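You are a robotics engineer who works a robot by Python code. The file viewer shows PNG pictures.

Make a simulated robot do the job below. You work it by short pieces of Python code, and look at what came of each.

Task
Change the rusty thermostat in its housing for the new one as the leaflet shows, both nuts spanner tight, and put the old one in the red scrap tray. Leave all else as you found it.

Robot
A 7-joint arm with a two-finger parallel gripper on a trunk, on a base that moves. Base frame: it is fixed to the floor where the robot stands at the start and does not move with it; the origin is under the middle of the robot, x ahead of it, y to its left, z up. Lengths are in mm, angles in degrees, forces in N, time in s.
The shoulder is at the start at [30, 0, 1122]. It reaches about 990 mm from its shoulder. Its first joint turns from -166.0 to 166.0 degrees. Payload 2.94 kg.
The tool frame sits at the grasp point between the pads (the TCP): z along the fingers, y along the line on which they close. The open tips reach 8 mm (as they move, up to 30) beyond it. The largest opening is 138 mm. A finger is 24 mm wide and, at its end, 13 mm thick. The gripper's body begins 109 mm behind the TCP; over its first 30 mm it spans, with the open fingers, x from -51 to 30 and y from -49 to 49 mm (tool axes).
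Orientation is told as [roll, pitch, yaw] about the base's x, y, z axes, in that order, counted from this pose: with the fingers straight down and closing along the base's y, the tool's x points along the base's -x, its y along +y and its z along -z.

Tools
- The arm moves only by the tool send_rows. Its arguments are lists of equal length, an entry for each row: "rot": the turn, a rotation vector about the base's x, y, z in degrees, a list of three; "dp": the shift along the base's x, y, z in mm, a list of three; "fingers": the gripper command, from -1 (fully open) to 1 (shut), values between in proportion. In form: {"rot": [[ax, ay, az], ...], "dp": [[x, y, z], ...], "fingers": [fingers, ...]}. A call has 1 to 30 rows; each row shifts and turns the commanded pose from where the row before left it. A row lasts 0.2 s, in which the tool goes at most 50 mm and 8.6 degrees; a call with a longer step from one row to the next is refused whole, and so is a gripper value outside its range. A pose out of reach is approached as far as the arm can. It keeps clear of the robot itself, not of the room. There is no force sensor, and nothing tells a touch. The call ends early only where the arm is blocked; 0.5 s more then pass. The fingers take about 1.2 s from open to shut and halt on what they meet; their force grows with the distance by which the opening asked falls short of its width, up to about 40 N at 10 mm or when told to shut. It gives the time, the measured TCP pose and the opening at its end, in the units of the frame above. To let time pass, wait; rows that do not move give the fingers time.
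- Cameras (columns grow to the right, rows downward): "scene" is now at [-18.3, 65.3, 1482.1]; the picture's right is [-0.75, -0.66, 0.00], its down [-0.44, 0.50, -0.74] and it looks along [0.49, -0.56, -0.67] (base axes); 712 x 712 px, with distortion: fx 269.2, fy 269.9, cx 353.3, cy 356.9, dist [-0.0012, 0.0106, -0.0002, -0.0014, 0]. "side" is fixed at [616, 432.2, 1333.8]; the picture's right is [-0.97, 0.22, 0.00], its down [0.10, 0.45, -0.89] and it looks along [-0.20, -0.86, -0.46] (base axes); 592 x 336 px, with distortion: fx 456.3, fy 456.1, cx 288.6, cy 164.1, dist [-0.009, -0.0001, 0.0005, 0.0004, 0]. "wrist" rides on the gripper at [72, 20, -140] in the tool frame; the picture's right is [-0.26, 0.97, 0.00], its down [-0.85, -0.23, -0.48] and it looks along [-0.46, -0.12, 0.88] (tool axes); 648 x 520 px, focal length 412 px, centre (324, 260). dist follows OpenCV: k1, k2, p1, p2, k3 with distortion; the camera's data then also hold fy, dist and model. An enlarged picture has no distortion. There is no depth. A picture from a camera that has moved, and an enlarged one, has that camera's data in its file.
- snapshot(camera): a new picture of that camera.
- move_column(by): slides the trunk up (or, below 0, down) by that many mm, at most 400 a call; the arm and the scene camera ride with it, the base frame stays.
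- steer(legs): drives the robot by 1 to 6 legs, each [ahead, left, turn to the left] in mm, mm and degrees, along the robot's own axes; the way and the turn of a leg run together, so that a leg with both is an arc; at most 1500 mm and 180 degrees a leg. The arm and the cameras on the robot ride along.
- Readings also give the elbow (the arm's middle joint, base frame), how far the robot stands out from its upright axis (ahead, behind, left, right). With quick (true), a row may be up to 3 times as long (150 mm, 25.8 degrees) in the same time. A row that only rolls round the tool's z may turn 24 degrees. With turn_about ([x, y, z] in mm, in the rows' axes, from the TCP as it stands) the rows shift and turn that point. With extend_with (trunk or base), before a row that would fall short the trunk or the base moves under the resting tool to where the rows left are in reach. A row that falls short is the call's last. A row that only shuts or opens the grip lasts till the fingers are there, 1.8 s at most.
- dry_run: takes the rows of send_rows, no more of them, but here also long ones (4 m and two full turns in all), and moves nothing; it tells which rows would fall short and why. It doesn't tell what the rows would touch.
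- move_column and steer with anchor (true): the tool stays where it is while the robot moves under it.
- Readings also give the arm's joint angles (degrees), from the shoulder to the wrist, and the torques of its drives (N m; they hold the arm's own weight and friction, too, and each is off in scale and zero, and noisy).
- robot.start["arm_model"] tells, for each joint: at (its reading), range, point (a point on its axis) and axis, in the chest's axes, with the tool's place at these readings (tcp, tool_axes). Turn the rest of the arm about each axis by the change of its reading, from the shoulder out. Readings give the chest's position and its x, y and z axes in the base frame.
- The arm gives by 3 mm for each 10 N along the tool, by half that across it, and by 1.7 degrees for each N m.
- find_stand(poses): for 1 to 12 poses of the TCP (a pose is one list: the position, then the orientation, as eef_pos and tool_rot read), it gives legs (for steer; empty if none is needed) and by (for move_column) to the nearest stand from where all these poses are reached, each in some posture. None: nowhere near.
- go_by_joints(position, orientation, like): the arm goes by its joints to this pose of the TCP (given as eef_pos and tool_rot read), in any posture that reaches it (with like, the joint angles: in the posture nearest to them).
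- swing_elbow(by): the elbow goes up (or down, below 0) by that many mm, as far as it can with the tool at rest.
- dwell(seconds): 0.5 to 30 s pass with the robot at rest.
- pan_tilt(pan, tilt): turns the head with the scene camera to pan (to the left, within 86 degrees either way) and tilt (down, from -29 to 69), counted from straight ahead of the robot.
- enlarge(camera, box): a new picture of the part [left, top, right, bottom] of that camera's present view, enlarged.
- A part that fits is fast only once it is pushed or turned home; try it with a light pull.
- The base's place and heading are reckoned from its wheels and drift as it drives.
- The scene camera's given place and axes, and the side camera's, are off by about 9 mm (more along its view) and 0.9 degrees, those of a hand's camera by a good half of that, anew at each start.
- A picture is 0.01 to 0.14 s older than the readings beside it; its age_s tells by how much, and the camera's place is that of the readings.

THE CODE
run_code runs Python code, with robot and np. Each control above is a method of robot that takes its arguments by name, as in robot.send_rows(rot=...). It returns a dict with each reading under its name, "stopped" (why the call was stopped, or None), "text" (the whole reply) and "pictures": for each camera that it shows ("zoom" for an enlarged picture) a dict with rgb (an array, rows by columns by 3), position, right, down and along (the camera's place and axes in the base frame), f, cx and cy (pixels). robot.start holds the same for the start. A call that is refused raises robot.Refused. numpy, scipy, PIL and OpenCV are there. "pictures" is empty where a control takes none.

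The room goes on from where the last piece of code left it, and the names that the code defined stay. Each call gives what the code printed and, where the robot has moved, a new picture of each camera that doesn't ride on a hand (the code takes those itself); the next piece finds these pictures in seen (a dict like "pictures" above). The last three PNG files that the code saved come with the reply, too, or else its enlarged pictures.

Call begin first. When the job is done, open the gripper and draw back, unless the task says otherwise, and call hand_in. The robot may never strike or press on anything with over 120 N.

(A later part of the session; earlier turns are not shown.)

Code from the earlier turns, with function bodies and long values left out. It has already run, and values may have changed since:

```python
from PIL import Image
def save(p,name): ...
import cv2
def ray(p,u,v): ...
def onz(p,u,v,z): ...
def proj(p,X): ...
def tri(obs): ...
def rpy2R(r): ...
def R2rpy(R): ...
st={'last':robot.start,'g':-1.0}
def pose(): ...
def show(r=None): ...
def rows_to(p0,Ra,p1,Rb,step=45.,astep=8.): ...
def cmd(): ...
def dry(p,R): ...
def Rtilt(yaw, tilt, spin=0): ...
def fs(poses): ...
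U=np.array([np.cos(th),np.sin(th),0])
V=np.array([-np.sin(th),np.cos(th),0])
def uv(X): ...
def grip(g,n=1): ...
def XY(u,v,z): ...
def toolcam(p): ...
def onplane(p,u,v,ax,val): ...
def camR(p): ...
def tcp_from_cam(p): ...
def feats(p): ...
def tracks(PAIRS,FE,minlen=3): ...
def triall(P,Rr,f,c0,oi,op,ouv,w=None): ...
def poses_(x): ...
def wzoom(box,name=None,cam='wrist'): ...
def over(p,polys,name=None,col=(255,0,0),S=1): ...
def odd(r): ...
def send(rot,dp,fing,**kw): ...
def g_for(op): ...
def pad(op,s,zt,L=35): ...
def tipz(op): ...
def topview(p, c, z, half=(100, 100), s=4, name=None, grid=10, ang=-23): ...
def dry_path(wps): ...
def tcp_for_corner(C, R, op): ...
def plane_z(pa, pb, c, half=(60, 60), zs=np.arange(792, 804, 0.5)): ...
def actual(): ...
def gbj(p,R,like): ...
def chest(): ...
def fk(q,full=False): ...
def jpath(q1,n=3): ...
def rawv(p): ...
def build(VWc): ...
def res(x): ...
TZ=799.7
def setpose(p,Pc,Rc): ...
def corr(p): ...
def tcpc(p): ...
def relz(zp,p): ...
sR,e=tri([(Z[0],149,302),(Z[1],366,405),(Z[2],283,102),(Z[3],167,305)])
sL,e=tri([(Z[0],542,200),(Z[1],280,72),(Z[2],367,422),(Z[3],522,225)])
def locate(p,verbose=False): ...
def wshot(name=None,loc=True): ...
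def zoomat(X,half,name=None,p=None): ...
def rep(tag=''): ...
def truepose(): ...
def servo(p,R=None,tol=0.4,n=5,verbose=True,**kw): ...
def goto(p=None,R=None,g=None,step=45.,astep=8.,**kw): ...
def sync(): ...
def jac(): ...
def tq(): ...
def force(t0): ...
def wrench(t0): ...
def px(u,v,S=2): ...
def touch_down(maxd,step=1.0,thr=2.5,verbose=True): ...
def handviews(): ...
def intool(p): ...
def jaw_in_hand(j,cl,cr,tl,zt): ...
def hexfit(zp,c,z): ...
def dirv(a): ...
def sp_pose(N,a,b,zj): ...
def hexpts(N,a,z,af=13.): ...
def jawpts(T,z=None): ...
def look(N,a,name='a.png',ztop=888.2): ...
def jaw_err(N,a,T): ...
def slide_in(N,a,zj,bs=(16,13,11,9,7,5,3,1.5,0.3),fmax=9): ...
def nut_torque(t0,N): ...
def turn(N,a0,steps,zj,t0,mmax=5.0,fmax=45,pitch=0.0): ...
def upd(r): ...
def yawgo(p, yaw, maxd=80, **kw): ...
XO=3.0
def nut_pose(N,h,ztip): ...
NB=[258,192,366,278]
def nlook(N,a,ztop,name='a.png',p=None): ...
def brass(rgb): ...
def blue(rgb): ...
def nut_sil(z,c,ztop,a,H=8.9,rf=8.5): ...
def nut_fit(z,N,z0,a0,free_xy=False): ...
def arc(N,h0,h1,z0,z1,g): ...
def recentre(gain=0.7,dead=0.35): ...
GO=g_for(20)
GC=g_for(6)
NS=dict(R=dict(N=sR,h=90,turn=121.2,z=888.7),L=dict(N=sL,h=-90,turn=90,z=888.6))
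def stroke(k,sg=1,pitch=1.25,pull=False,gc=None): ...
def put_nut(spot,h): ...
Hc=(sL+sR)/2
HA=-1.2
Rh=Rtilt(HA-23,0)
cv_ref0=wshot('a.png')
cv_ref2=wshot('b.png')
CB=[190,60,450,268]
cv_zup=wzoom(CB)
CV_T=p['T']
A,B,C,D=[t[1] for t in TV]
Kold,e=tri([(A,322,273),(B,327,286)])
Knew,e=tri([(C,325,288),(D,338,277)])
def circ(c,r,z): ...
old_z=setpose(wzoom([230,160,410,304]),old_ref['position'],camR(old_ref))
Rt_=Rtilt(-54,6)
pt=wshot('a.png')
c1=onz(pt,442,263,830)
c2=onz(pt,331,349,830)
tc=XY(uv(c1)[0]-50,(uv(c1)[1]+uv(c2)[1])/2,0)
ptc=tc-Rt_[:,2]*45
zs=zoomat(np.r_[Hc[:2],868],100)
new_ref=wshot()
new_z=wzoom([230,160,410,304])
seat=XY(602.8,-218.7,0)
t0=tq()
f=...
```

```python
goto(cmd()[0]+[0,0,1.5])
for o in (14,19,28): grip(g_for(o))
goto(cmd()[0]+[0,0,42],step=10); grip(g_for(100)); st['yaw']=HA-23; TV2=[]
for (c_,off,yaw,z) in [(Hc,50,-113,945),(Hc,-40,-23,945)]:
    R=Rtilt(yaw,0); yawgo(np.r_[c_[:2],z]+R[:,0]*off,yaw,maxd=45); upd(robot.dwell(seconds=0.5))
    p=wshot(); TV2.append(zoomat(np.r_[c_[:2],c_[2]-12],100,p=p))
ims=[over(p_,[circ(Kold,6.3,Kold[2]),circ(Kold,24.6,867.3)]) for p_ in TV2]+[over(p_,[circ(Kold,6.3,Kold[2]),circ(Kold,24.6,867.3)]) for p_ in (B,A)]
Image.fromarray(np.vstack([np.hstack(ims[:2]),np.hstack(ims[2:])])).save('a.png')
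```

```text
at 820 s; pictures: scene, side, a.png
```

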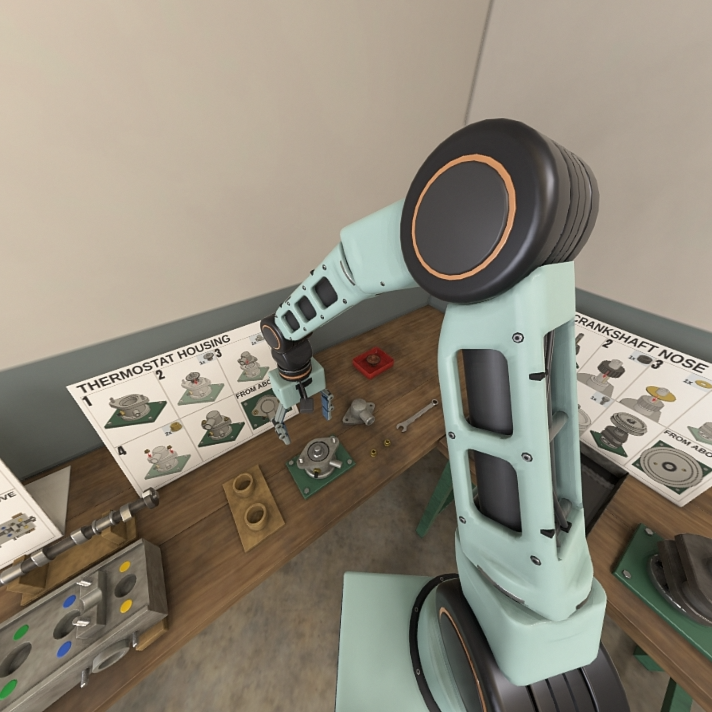

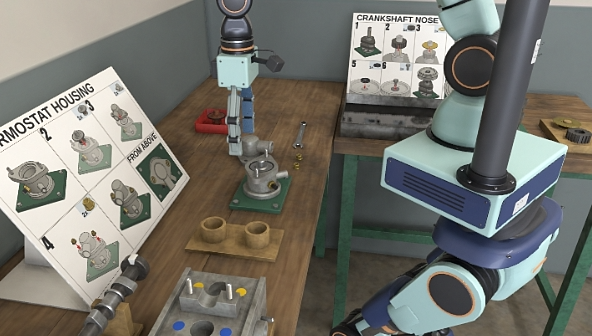

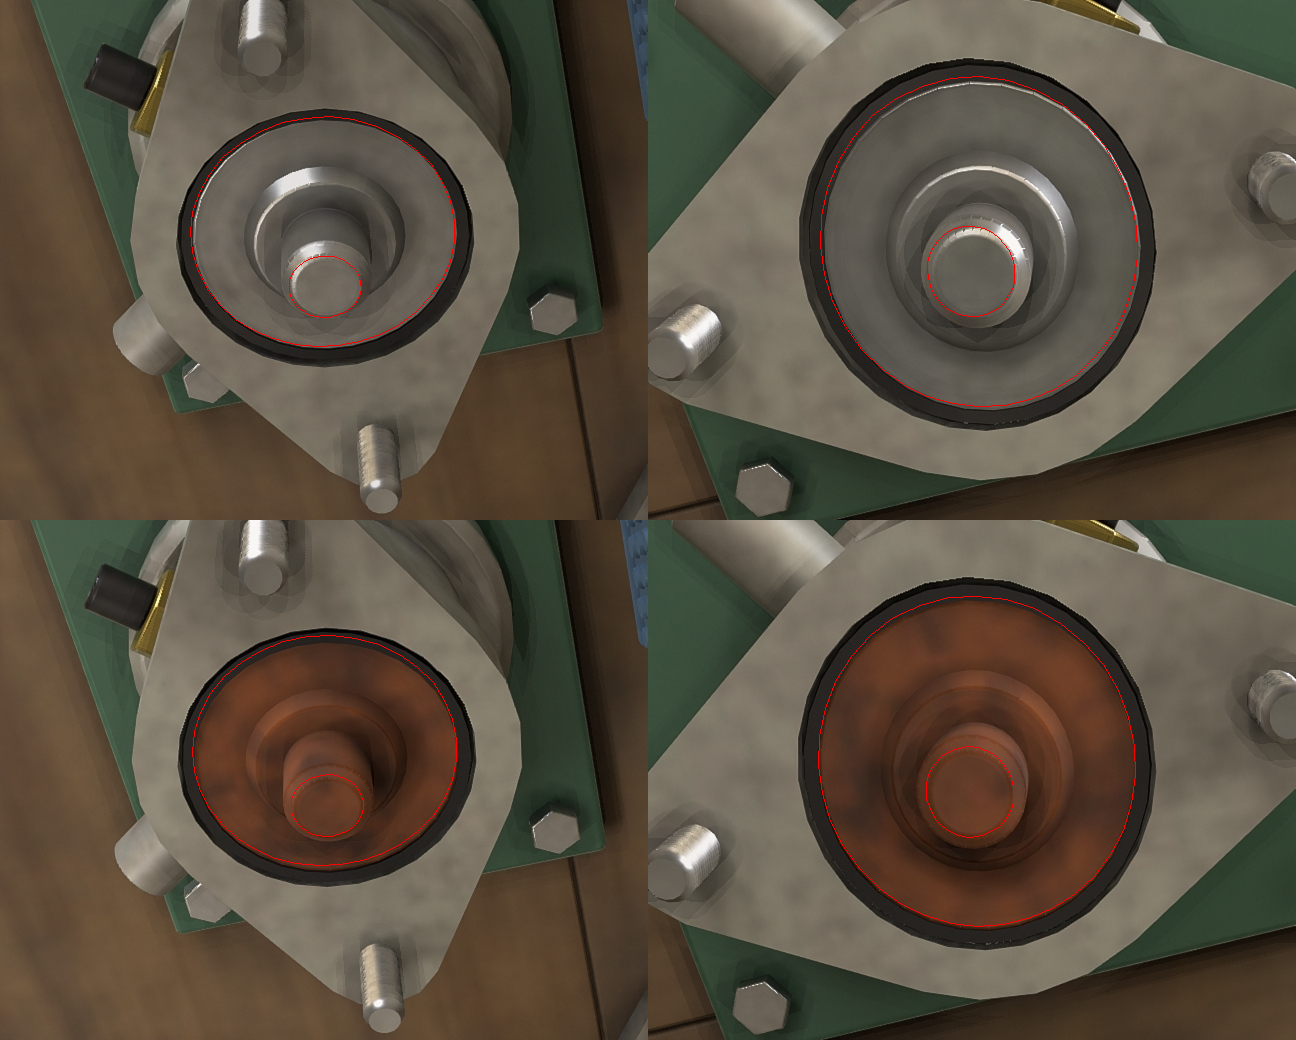

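```python
goto(XY(650,-300,960),Rh,g=g_for(68)); pc,Rc_=CV_T[0].copy(),Rtilt(R2rpy(CV_T[1])[2],0)
goto(np.r_[pc[:2],920],Rc_,step=30); servo(np.r_[pc[:2],885],Rc_,step=12,n=2); servo(pc,Rc_,step=6,n=4,tol=0.35)
for o in (58,50,40): r=grip(g_for(o)); print(r['opening'])
upd(robot.dwell(seconds=0.5)); goto(cmd()[0]+[0,0,20],step=5)
cv_z3=wzoom(CB)
a_=cv2.cvtColor(cv_zup['rgb'],cv2.COLOR_RGB2GRAY); b_=cv2.cvtColor(cv_z3['rgb'],cv2.COLOR_RGB2GRAY)
Image.fromarray(np.hstack([cv_z3['rgb'],np.dstack([a_,b_,b_])])).save('a.png')
```

```text
servo 2 n 124 err [-0.29 -1.2   0.43] [-0.03 -0.51 -0.21]
servo 4 n 86 err [-0.    1.31  1.16] [-0.33  0.05 -0.19]
57.6
50.6
50.6
at 832 s; pictures: scene, side, a.png
```

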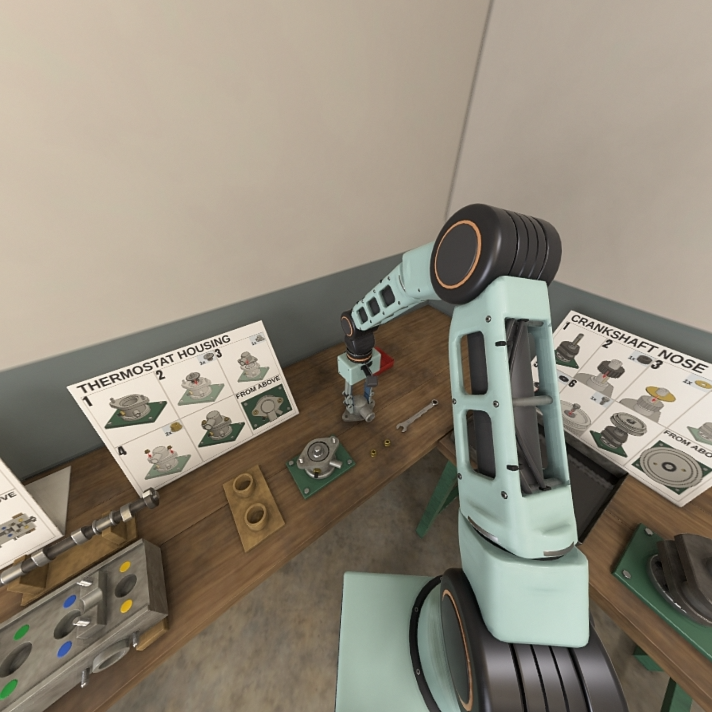

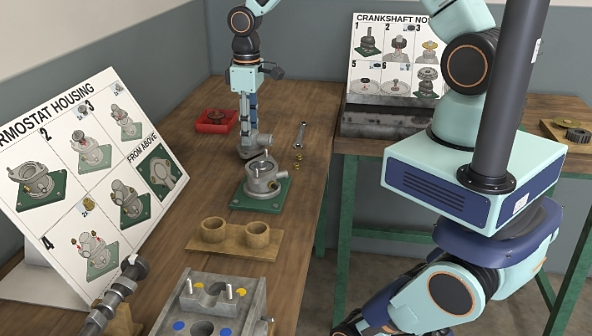

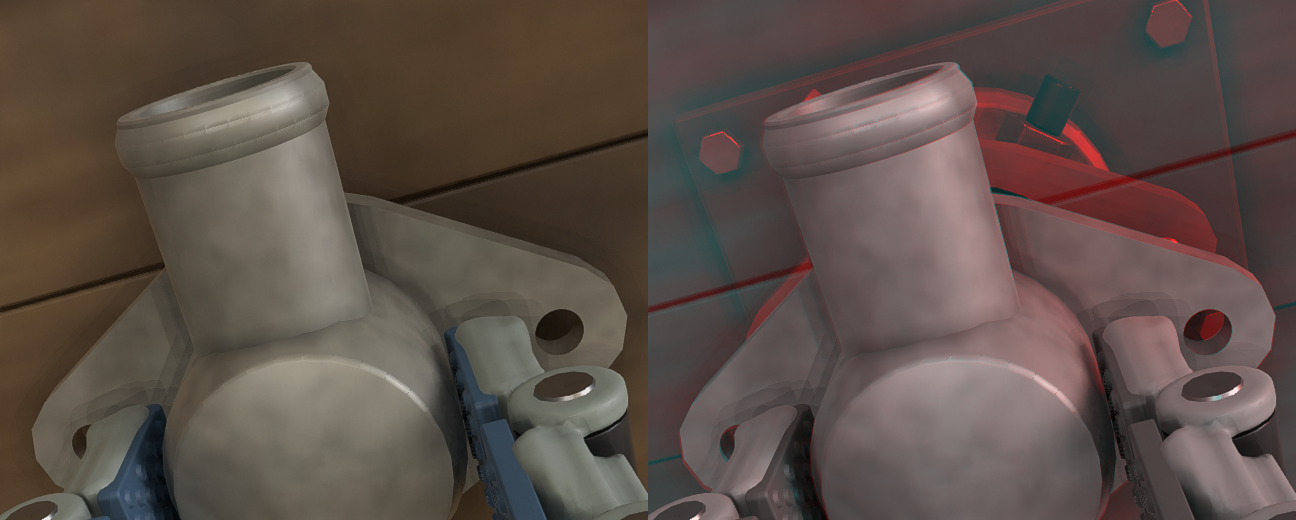

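```python
t,Rr_=cv_ref2['T']; print('stud L in tool',Rr_.T@(np.r_[sL[:2],877.6]-t),'stud R',Rr_.T@(np.r_[sR[:2],877.6]-t))
print('hole L now',onplane(intool(cv_z3),559,332,2,45.0))
tgt=XY(603.3,-218.9,0); Rc2=Rtilt(-24.0,0)
goto(cmd()[0]*[1,1,0]+[0,0,980],step=30); goto(tgt+[0,0,980],Rc2,step=30)
servo(tgt+[0,0,955],Rc2,step=10,n=2); servo(tgt+[0,0,944],Rc2,step=4,tol=0.3,n=6)
wzoom([210,130,310,210],'a.png','side')
t0=tq()
for k in range(28):
    goto(cmd()[0]-[0,0,1]); t=truepose()[0]; f=force(t0); print(round(cmd()[0][2],1),uv(t),f)
    if f[2]<-9: break
wshot('b.png'); wzoom([210,130,310,210],'c.png','side');
```

```text
stud L in tool [ 0.25 46.51 44.48] stud R [  0.6  -45.36  44.93]
hole L now [ 0.1  46.78 45.  ]
servo 2 n 235 err [0.24 0.24 0.69] [-0.11  0.08  0.25]
servo 6 n 249 err [0.3  0.35 0.24] [-0.32 -0.15  0.23]
943.0 [ 602.49 -218.8   942.61] [-0.04 -0.09 -0.05]
942.0 [ 602.69 -219.06  942.17] [ 0.53  0.14 -2.4 ]
941.0 [ 602.66 -219.04  941.07] [ 0.62  0.21 -2.47]
940.0 [ 602.7  -219.09  940.11] [ 0.53  0.16 -2.54]
939.0 [ 602.79 -219.07  938.56] [ 0.52  0.22 -2.34]
938.0 [ 602.98 -219.    937.78] [ 0.48 -0.02 -2.35]
937.0 [ 602.95 -219.15  937.41] [ 0.36  0.28 -2.25]
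936.0 [ 603.13 -219.07  936.02] [ 0.49  0.17 -2.07]
935.0 [ 602.87 -218.73  935.64] [ 0.    0.6  -2.03]
934.0 [ 602.89 -218.82  933.85] [ 0.13  0.35 -1.5 ]
933.0 [ 602.49 -219.12  932.94] [-1.12  0.79 -1.72]
932.0 [ 602.5  -219.32  932.06] [ 0.46  0.12 -3.02]
931.0 [ 602.65 -219.31  930.99] [ 0.46  0.25 -2.44]
930.0 [ 602.62 -219.03  930.48] [-1.07  0.95 -2.13]
929.0 [ 602.73 -219.16  928.74] [-0.16  0.44 -1.92]
928.0 [ 602.7  -219.35  927.94] [ 0.32  0.39 -1.88]
927.0 [ 602.53 -218.99  927.25] [-1.32  1.43 -2.68]
926.0 [ 602.77 -218.9   925.56] [-1.31  0.65 -1.13]
925.0 [ 602.75 -219.04  925.03] [-0.6   0.54 -1.24]
924.0 [ 602.84 -219.07  923.34] [-0.13  0.4  -1.21]
923.0 [ 602.85 -218.93  923.38] [ 0.23 -0.2  -2.88]
922.0 [ 602.87 -219.03  923.35] [ 0.03  0.18 -5.6 ]
921.0 [ 602.74 -219.12  923.46] [ 0.86  0.08 -8.53]
920.0 [ 602.94 -219.07  923.27] [  1.56   0.29 -11.35]
at 853 s; pictures: scene, side, a.png, b.png, c.png
```

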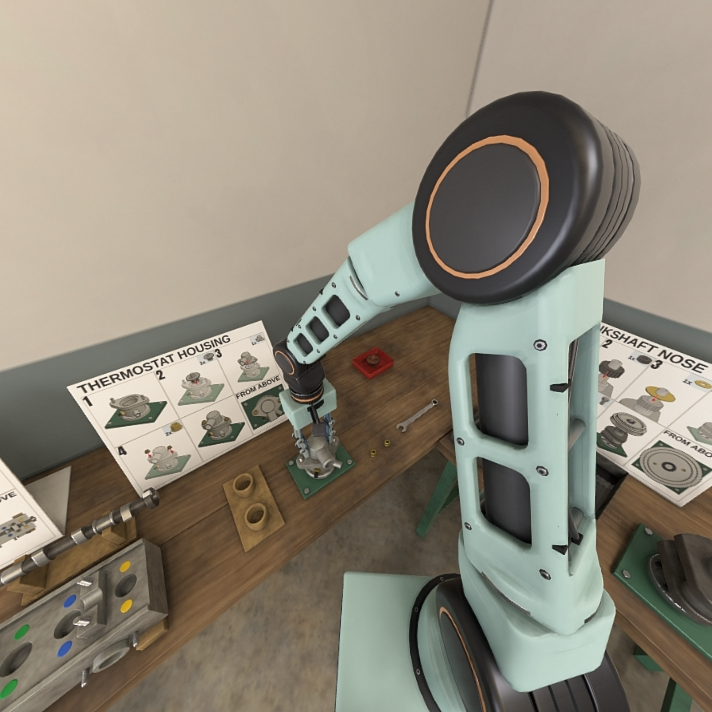

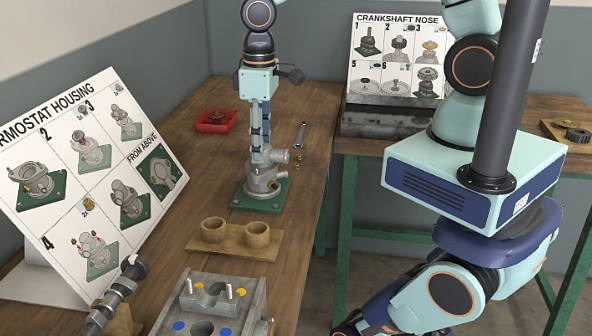

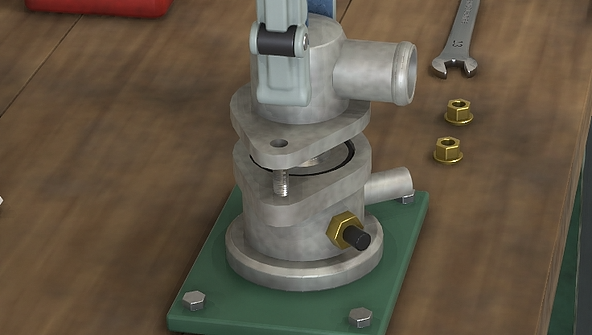

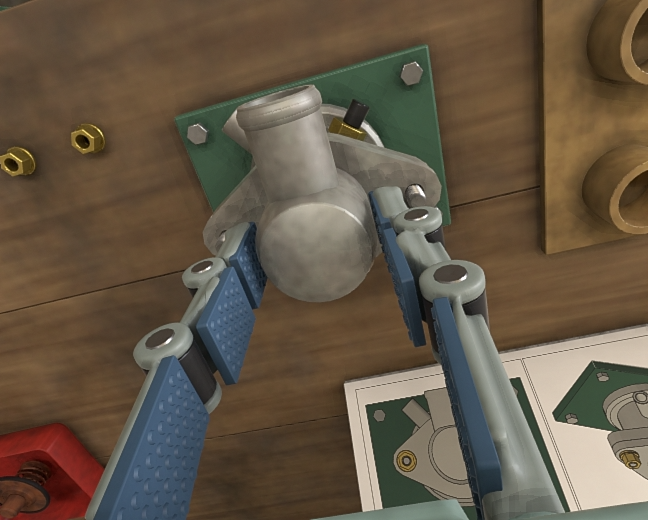

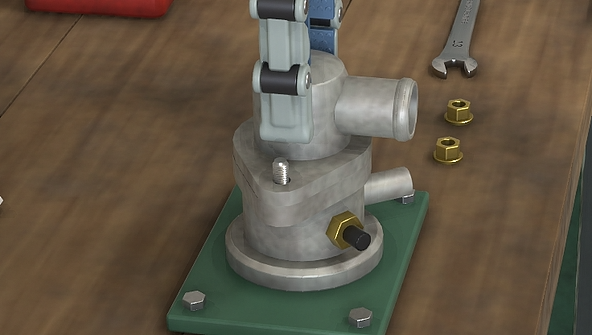

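```python
goto(cmd()[0]+[0,0,2.2])
for o in (48,54,68): grip(g_for(o))
goto(cmd()[0]+[0,0,32],step=8); servo(cv_ref0['T'][0],Rh,n=2)
p=wshot(); 
z_=zoomat(np.r_[Hc[:2],890],135,p=p)
over(z_,[circ(Hc,22.3,915.7),circ(sL,4.7,877.6),circ(sR,4.7,877.6)],'a.png')
goto(cmd()[0]*[1,1,0]+[0,0,985]); goto(XY(560,-350,985))
sd=robot.enlarge(camera='side',box=[215,140,314,196])['pictures']['zoom']['rgb']
old=NS['R']['H'][:335,648:]
g1=cv2.cvtColor(old,cv2.COLOR_RGB2GRAY); g2=cv2.cvtColor(sd,cv2.COLOR_RGB2GRAY)
Image.fromarray(np.hstack([sd,np.dstack([g1,g2,g2])])).resize((1776,502)).save('b.png')
```

```text
servo 2 n 269 err [-0.47 -0.42  0.29] [ 0.05  0.24 -0.12]
at 860 s; pictures: scene, side, a.png, b.png
```

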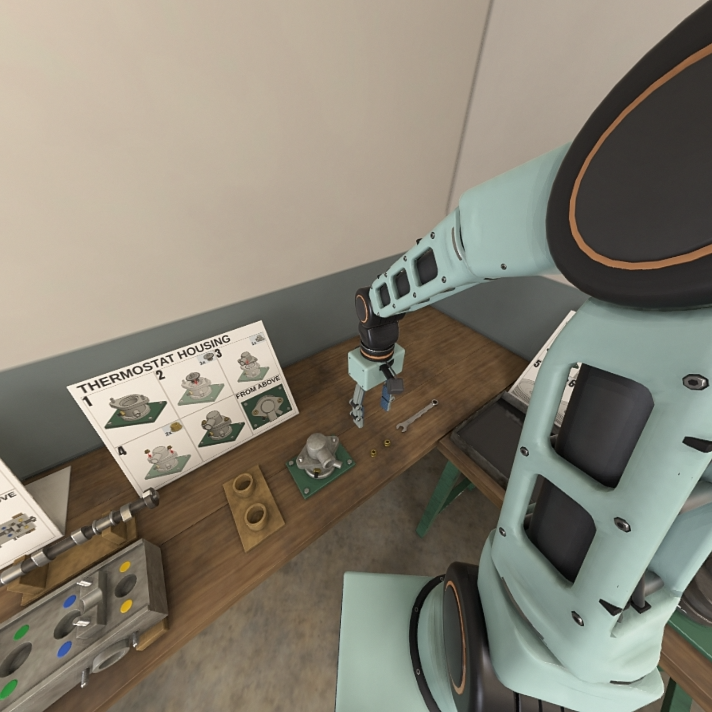

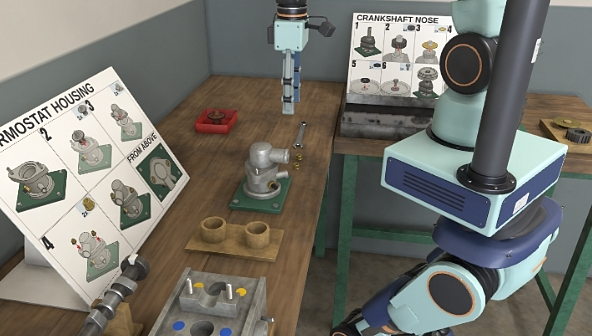

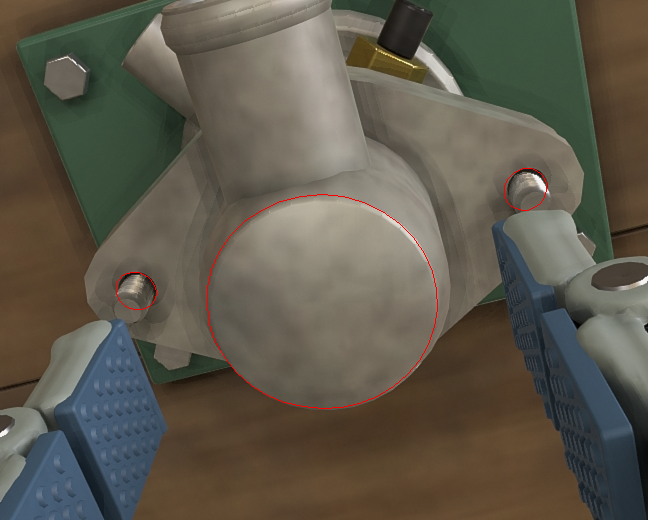

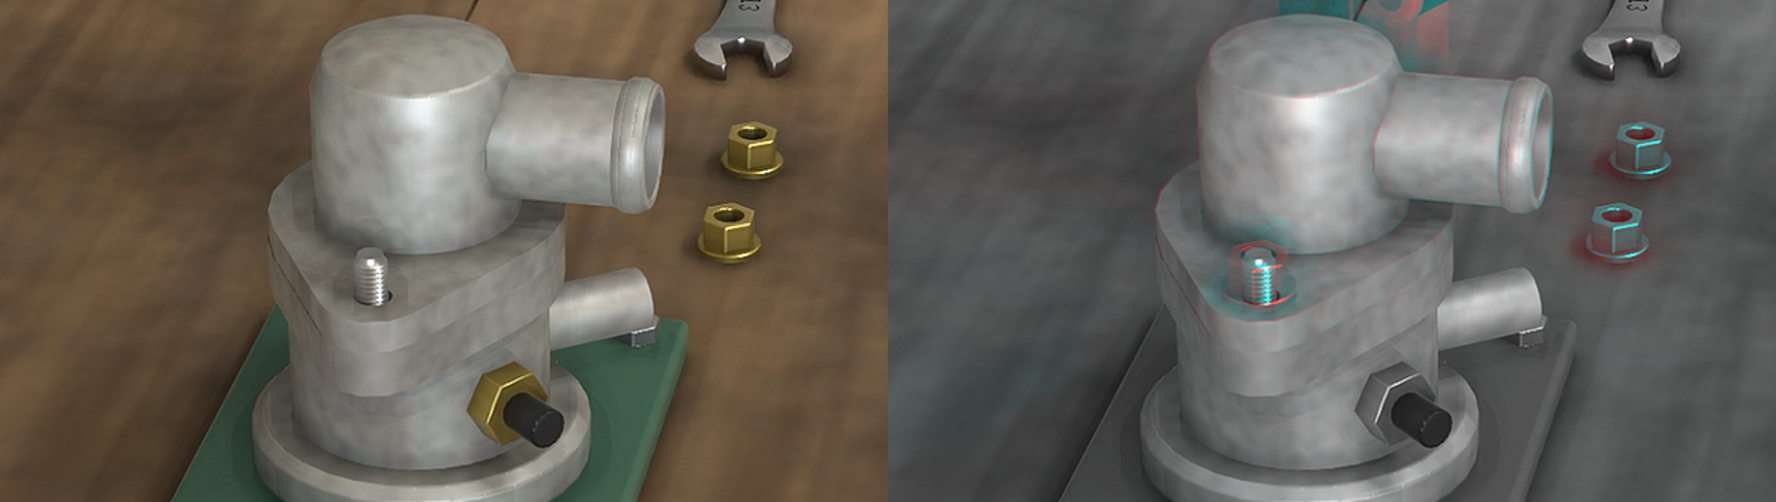

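```python
def pick_nut(spot,h):
    p_,R_=nut_pose(spot,h,TZ+3.6); st['yaw']=None
    yawgo(p_*[1,1,0]+[0,0,960],h-23,maxd=45,g=g_for(22)); goto(p_+[0,0,30],R_,step=30); servo(p_+[0,0,12],R_,step=8,n=2)
    servo(p_,R_,step=4,n=3); H1,_=nlook(spot,h,TZ+10.6,None)
    grip(g_for(16)); r=grip(GC); upd(robot.dwell(seconds=0.5)); print(st['last']['opening']); t=truepose()[0]; ztool=t[2]-(TZ+10.6); print('nut top at tool z',ztool)
    goto(cmd()[0]+[0,0,15],step=5); goto(cmd()[0]*[1,1,0]+[0,0,975],step=30)
    return H1,ztool
def held_fit(ztool):
    p=wshot(); z=setpose(wzoom(NB),p['position'],camR(p)); t,Rr_=p['T']; c=t+Rr_@[-XO,0,ztool]; h=np.degrees(np.arctan2((-Rr_[:,0])@V,(-Rr_[:,0])@U))
    return p,z,c,h
H1,ztool=pick_nut(XY(544.4,-350.3,TZ),90)
p_,R_=nut_pose(sR,120,897); yawgo(p_*[1,1,0]+[0,0,975],120-23); goto(p_+[0,0,20],R_,step=20); servo(p_,R_,step=6,n=3)
p,z,c,h=held_fit(ztool)
Image.fromarray(np.hstack([H1[:,:648],over(z,[hexpts(c,h,c[2]),circ(c,4.2,c[2])])])).save('a.png')
```

```text
servo 1 n 31 err [-0.21  0.18 -0.27] [-0.12  0.11 -0.15]
servo 3 n 31 err [0.15 1.3  0.42] [-0.03  0.07 -0.09]
13.1
nut top at tool z 22.824245065474088
servo 2 n 69 err [-0.04 -0.16  0.13] [-0.1  -0.12 -0.27]
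at 877 s; pictures: scene, side, a.png
```

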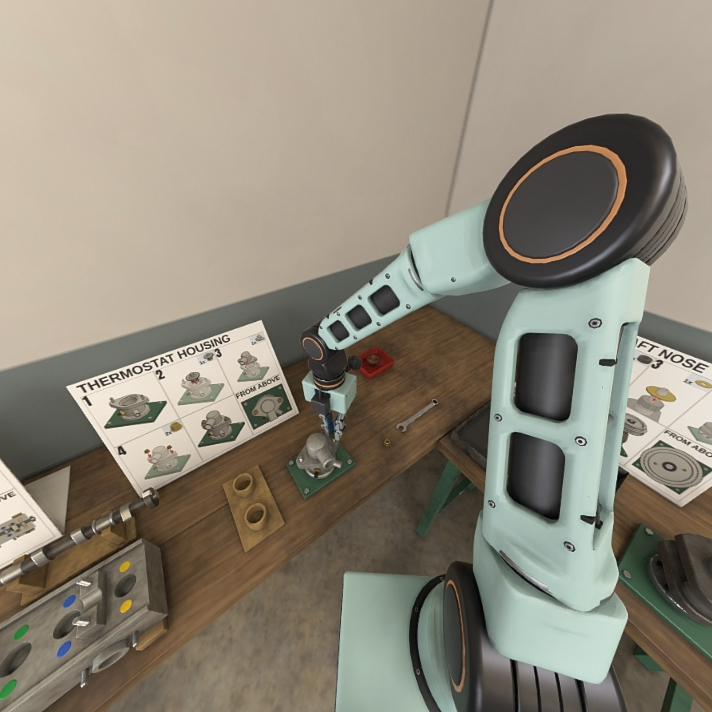

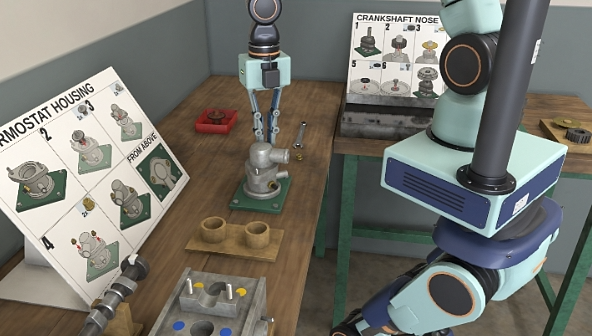

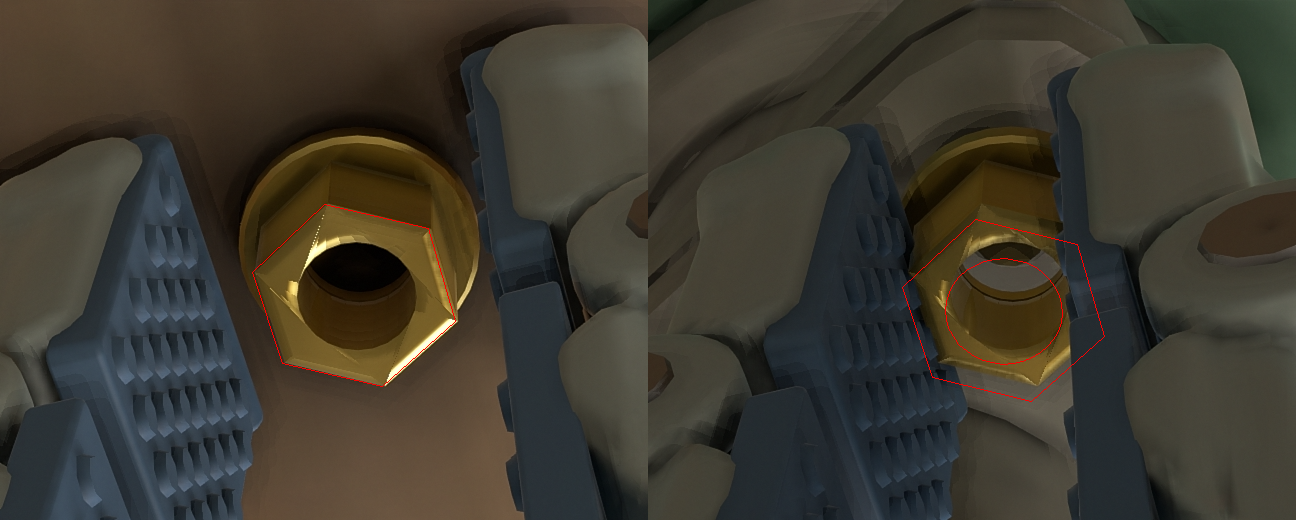

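```python
zi=intool(z); a1=onplane(zi,392,386,2,ztool); a2=onplane(zi,291,362,2,ztool); a3=onplane(zi,334,203,2,ztool); hc=onplane(zi,363,297,2,ztool)
print(a1,a2,a3,hc,(a1+a3)/2)
OFF={'x':-((a1+a3)/2)[0],'y':-((a1+a3)/2)[1]}
def nut_pose(N,h,ztip):
    R=Rtilt(h-23,0); p=np.array(N,float)+OFF['x']*R[:,0]+OFF['y']*R[:,1]; p[2]=ztip+29.3; return p,R
def start_nut(k,ztool):
    s=NS[k]; N=s['N']; h0=s['h']+30
    p_,R_=nut_pose(N,h0,901+ztool-29.3); servo(p_,R_,step=3,tol=0.3,n=6); t0=tq()
    for i in range(14):
        goto(cmd()[0]-[0,0,0.8]); t=truepose()[0]; f=force(t0); print(round(cmd()[0][2]-ztool,1),'top',round(t[2]-ztool,2),uv(t-p_)[:2],f)
        if f[2]<-5: break
    return t[2]-ztool
ztop=start_nut('R',ztool); nlook(sR,120,ztop,'a.png');
```

```text
[-9.47  0.91 22.82] [-5.65 -5.66 22.82] [ 5.61  0.82 22.82] [-1.97  0.81 22.82] [-1.93  0.87 22.82]
servo 6 n 61 err [ 0.42 -0.61 -0.8 ] [ 0.08  0.28 -0.04]
900.2 top 900.33 [ 0.19 -0.57] [ 0.13  0.43 -0.33]
899.4 top 899.09 [-0.82  0.14] [ 0.41  0.16 -1.16]
898.6 top 897.89 [ 0.2  -0.71] [0.09 0.55 0.44]
897.8 top 898.23 [ 0.17 -0.46] [0.01 0.43 0.13]
897.0 top 897.2 [-0.01 -0.18] [ 0.34  0.09 -1.28]
896.2 top 896.06 [ 0.13 -0.44] [ 0.18  0.15 -0.28]
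895.4 top 896.06 [ 0.08 -0.51] [-0.19  0.31  0.48]
894.6 top 895.12 [ 0.2  -0.31] [ 0.26  0.14 -1.1 ]
893.8 top 893.01 [-0.24  0.09] [ 0.38 -0.21  0.95]
893.0 top 893.01 [-0.11  0.2 ] [ 0.12 -0.41  0.93]
892.2 top 892.89 [-0.14 -0.09] [ 0.86 -0.1  -3.67]
891.4 top 893.04 [-0.17  0.08] [ 1.    0.04 -5.67]
at 886 s; pictures: scene, side, a.png
```

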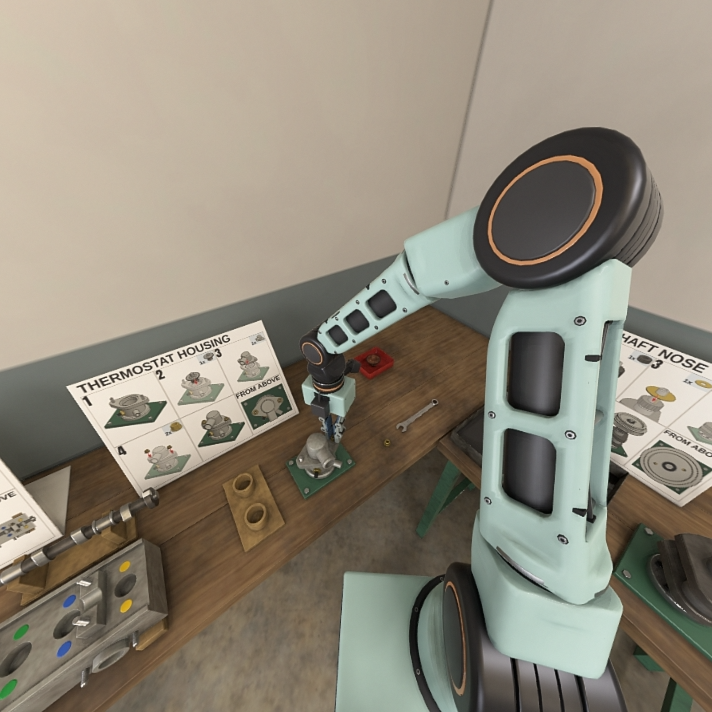

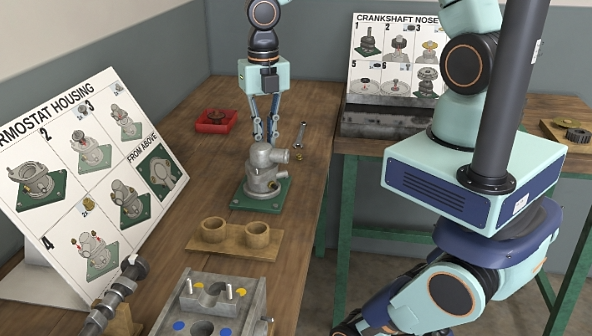

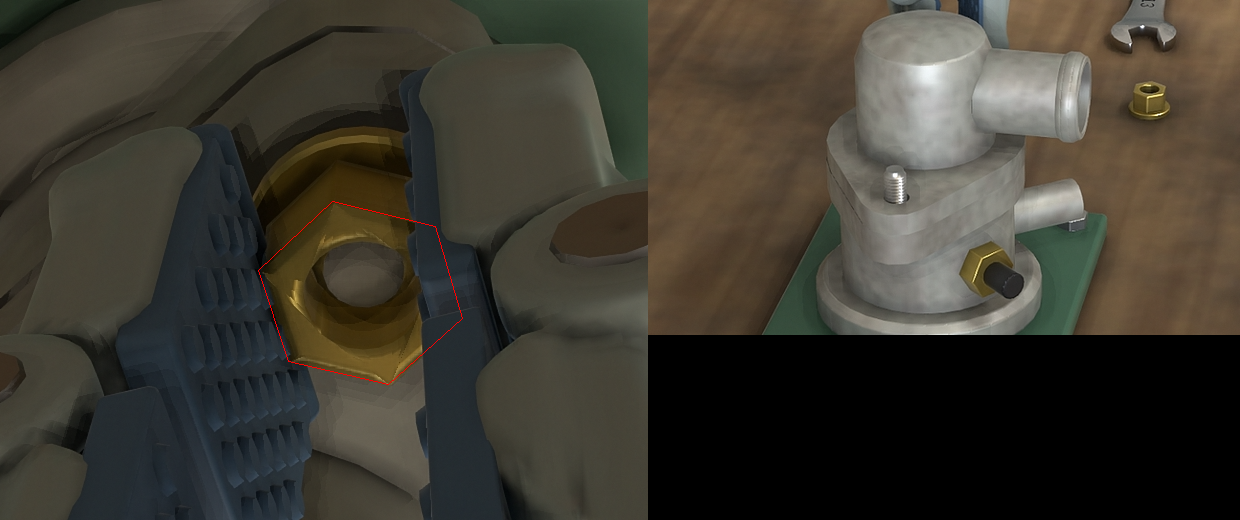

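```python
def first_stroke(k,ztop,ztool):
    s=NS[k]; N=s['N']; h0=s['h']+30; h1=s['h']-30
    zt=cmd()[0][2]-29.3+0.5; t0=tq()
    arc(N,h0,h1,zt,zt-0.2,GC); print('dt',tq()-t0,'top',truepose()[0][2]-ztool)
    goto(cmd()[0]+[0,0,1.0]); grip(GO); OFF['x']=3.0
    zt=ztop-7; arc(N,h1,h0,zt,zt,GO); e,p=recentre(); H,z=nlook(N,h0,ztop-0.2,None); print(e,nut_fit(z,N,ztop-0.5,h0))
    s['z']=ztop-0.2; s['turn']=0; s['H']=H
first_stroke('R',ztop,ztool); H0=NS['R']['H']
for i in range(2): stroke('R',sg=-1)
print(stroke('R',sg=-1,pull=True))
Image.fromarray(np.hstack([H0[:,:648],NS['R']['H'][:,:648]])).save('a.png')
```

```text
dt [ 1.94 -2.78 -2.04 -0.51 -0.44  0.86 -0.06] top 892.8432178628522
[-0.5  -0.74  0.14] (array([892.17, 121.89]), np.float64(2.1013372549019604))
R turn -60 z 892.64 ang 2.5 c 2.1 op 13.3 13.3 t7 0.10 e [ 0.84 -0.01  0.22] 
R turn -120 z 892.43 ang -1.0 c 2.5 op 13.0 13.0 t7 0.03 e [-0.84  0.33  0.26] 
R turn -180 z 892.07 ang 1.2 c 2.1 op 13.4 13.4 t7 0.00 e [0.33 0.44 1.27] pull dz 0.05 F 8.5
False
at 910 s; pictures: scene, side, a.png
```

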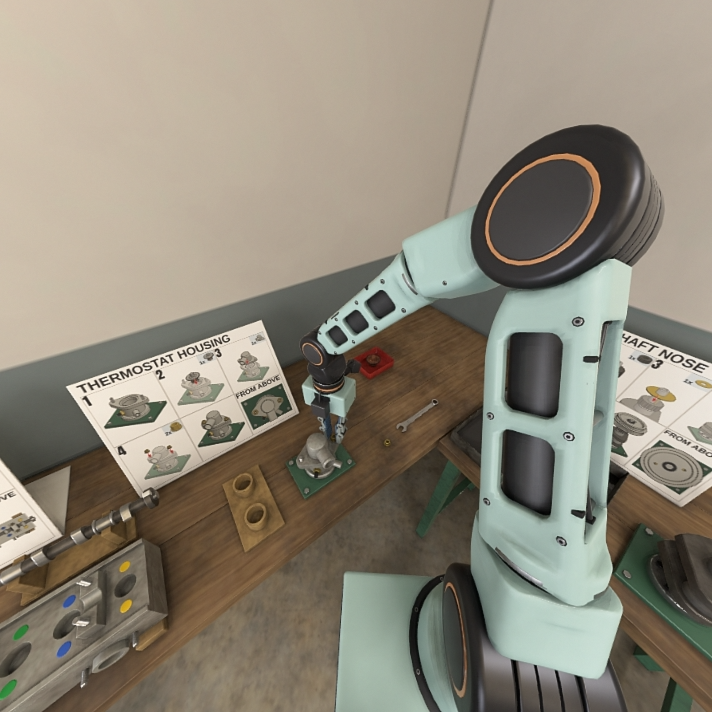

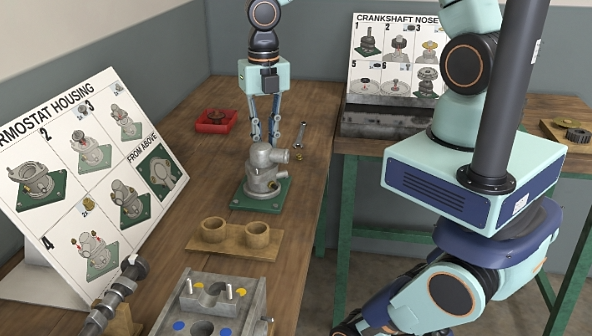

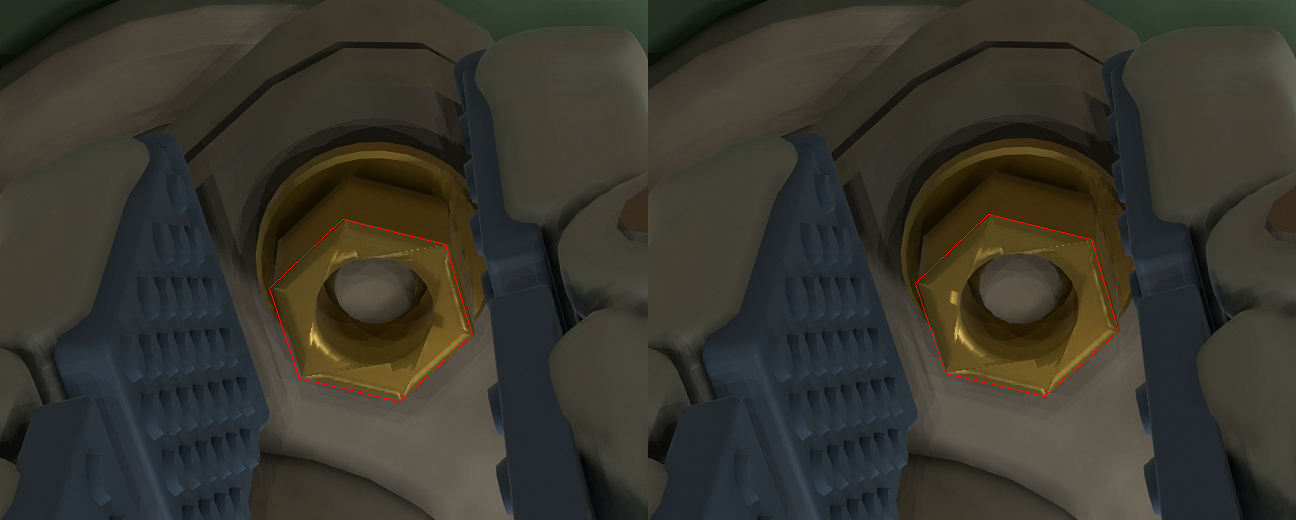

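```python
def run_down(k,nmax=26):
    s=NS[k]; N=s['N']; h0=s['h']+30; h1=s['h']-30
    for i in range(nmax):
        zt=max(s['z']-7.0,881.3); dz=-1.25/6
        r=grip(GC); o1=r['opening']; t0=tq(); log=[]
        if s['z']>889.6: arc(N,h0,h1,zt,zt+dz,GC); hh=h1; log.append((round(float((tq()-t0)[6]),2),st['last']['opening']))
        else:
            hh=h0
            while hh>h1+1:
                arc(N,hh,hh-7.5,zt,zt,GC); hh-=7.5; d7=(tq()-t0)[6]; log.append((round(float(d7),2),st['last']['opening']))
                if st['last']['opening']>o1+0.9 or d7>0.45: break
        stalled=hh>h1+1 or st['last']['opening']>o1+0.9
        grip(GO); arc(N,hh,h0,zt+dz,zt+dz,GO); e,p=recentre()
        H,z=nlook(N,h0,s['z']+dz,None); y,c=nut_fit(z,N,s['z']+dz-0.5,h0); s['turn']-=h0-hh
        s['z']=s['z']+dz+0.5*np.clip(y[0]+0.4-s['z']-dz,-1.5,1.5); s['H']=H; da=(y[1]-h0+30)%60-30; s['ang']=h0+da; s['zimg']=z
        print(k,'turn %.0f'%s['turn'],'z %.2f ang %.1f c %.1f'%(y[0]+0.4,da,c),o1,log)
        if stalled or abs(da)>9: return True
    return False
print(run_down('R')); Image.fromarray(NS['R']['H']).save('a.png')
```

```text
R turn -240 z 891.76 ang 2.4 c 2.6 13.2 [(0.09, 13.2)]
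R turn -300 z 891.72 ang 0.2 c 2.3 13.0 [(0.08, 13.0)]
R turn -360 z 891.85 ang -0.5 c 2.3 12.8 [(0.08, 12.8)]
R turn -420 z 891.30 ang 1.2 c 1.9 12.9 [(0.11, 12.9)]
R turn -480 z 891.52 ang 1.0 c 1.9 13.1 [(0.04, 13.1)]
R turn -540 z 890.70 ang 1.9 c 2.7 13.1 [(-0.01, 13.1)]
R turn -600 z 890.94 ang 0.7 c 2.0 13.0 [(-0.01, 13.0)]
R turn -660 z 890.39 ang 1.3 c 2.8 13.4 [(-0.08, 13.4)]
R turn -720 z 890.76 ang 0.5 c 2.8 13.0 [(0.07, 13.0)]
R turn -780 z 890.31 ang 0.8 c 2.1 13.0 [(0.1, 13.0)]
R turn -840 z 889.94 ang 0.2 c 2.6 13.1 [(0.04, 13.1)]
R turn -900 z 889.91 ang 0.1 c 2.0 13.1 [(0.01, 13.1)]
R turn -960 z 889.54 ang 1.6 c 2.1 13.2 [(0.05, 13.2)]
R turn -1020 z 889.39 ang -0.5 c 2.1 13.2 [(-0.01, 13.2), (-0.01, 13.2), (-0.06, 13.2), (0.0, 13.2), (-0.04, 13.2), (-0.03, 13.2), (-0.05, 13.2), (0.0, 13.2)]
R turn -1080 z 888.86 ang 0.2 c 2.2 13.3 [(0.0, 13.3), (-0.03, 13.3), (0.01, 13.3), (-0.09, 13.3), (0.0, 13.3), (-0.01, 13.3), (0.01, 13.3), (-0.02, 13.3)]
R turn -1140 z 888.68 ang 1.2 c 2.4 13.0 [(-0.03, 13.0), (-0.01, 13.0), (-0.04, 13.0), (-0.05, 13.0), (-0.03, 13.0), (-0.05, 13.0), (-0.02, 13.0), (-0.07, 13.0)]
R turn -1200 z 888.79 ang 1.8 c 2.1 13.1 [(0.02, 13.1), (0.02, 13.1), (-0.01, 13.1), (0.03, 13.1), (0.01, 13.1), (0.0, 13.1), (0.06, 13.1), (0.07, 13.1)]
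R turn -1260 z 888.34 ang -0.2 c 2.3 13.2 [(-0.03, 13.2), (0.01, 13.2), (-0.01, 13.2), (-0.02, 13.2), (0.02, 13.2), (0.0, 13.2), (-0.02, 13.2), (-0.01, 13.2)]
R turn -1320 z 888.24 ang -0.1 c 2.5 13.4 [(0.07, 13.4), (0.05, 13.4), (0.06, 13.4), (0.07, 13.4), (0.07, 13.4), (0.05, 13.4), (0.02, 13.4), (0.07, 13.4)]
R turn -1380 z 888.45 ang 5.9 c 1.9 13.3 [(0.02, 13.3), (0.08, 13.3), (0.13, 13.3), (0.15, 13.3), (0.17, 13.3), (0.2, 13.6), (0.23, 13.6), (0.21, 13.6)]
R turn -1395 z 888.06 ang 7.0 c 2.1 13.5 [(0.19, 14.4), (0.21, 14.8)]
True
at 1054 s; pictures: scene, side, a.png
```

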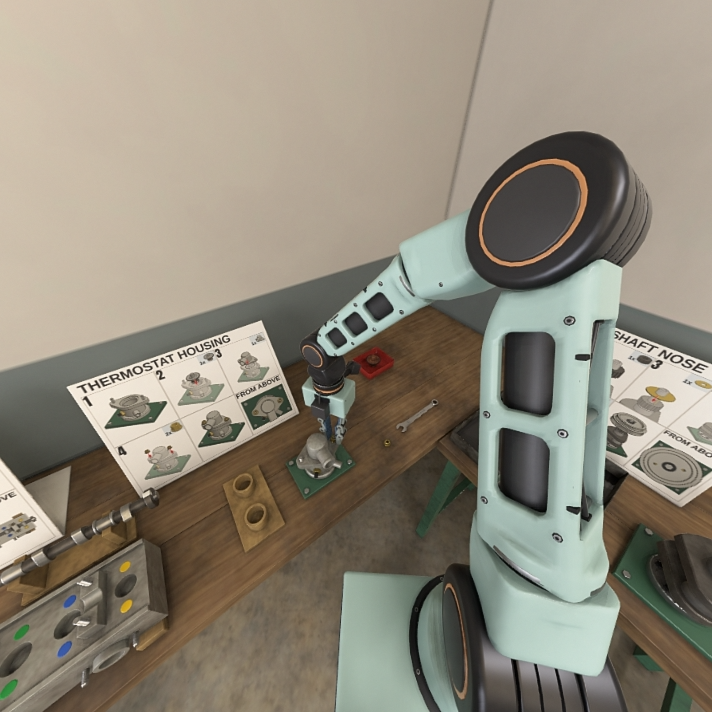

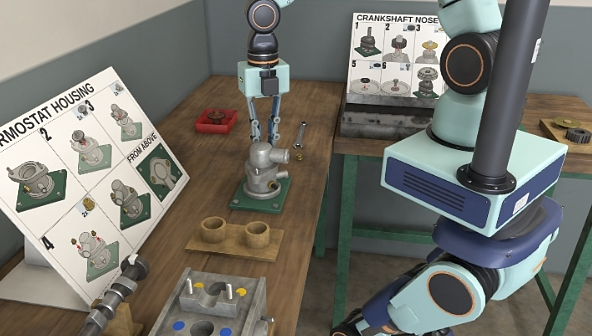

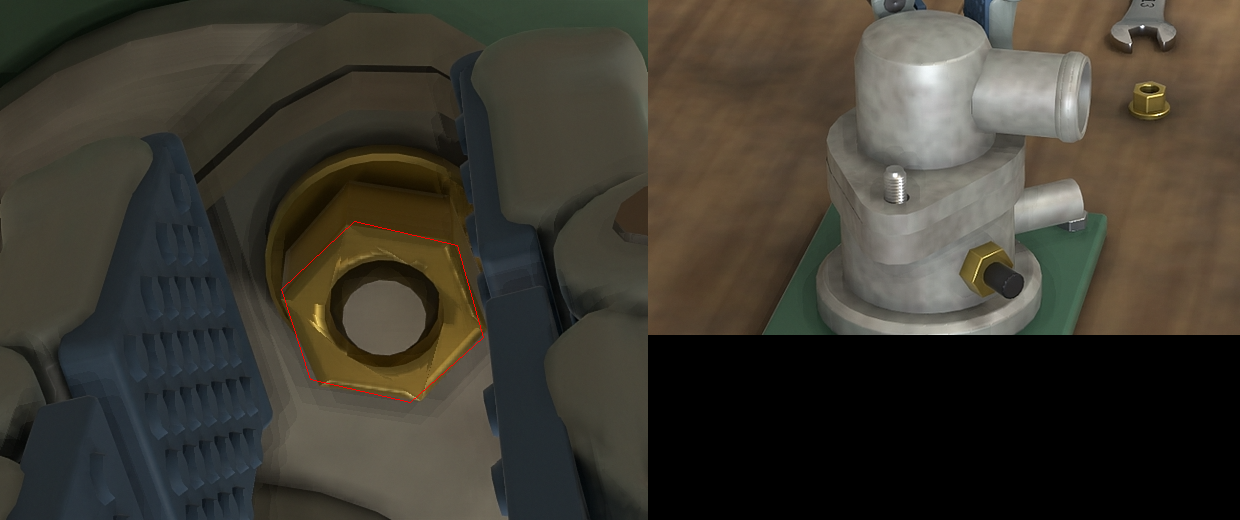

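```python
goto(cmd()[0]+[0,0,15],step=5); goto(cmd()[0]*[1,1,0]+[0,0,975],step=30)
OFF.update(x=3.0,y=-0.8); st['yaw']=97
yawgo(XY(570,-380,975),-23,maxd=45)
H1,ztool=pick_nut(XY(545.0,-400.6,TZ),-90)
p_,R_=nut_pose(sL,-60,897); yawgo(p_*[1,1,0]+[0,0,975],-60-23); goto(p_+[0,0,20],R_,step=20); servo(p_,R_,step=6,n=3)
p,z,c,h=held_fit(ztool)
Image.fromarray(np.hstack([H1[:,:648],over(z,[hexpts(c,h,c[2]),circ(c,4.2,c[2])])])).save('a.png')
```

```text
servo 2 n 70 err [ 0.18 -0.69  0.17] [-0.39  0.03 -0.14]
servo 3 n 53 err [-0.37  0.2  -0.14] [ 0.25 -0.13 -0.16]
13.3
nut top at tool z 21.99689676718083
servo 1 n 178 err [-0.06  0.06 -0.36] [-0.04 -0.09  0.04]
at 1078 s; pictures: scene, side, a.png
```

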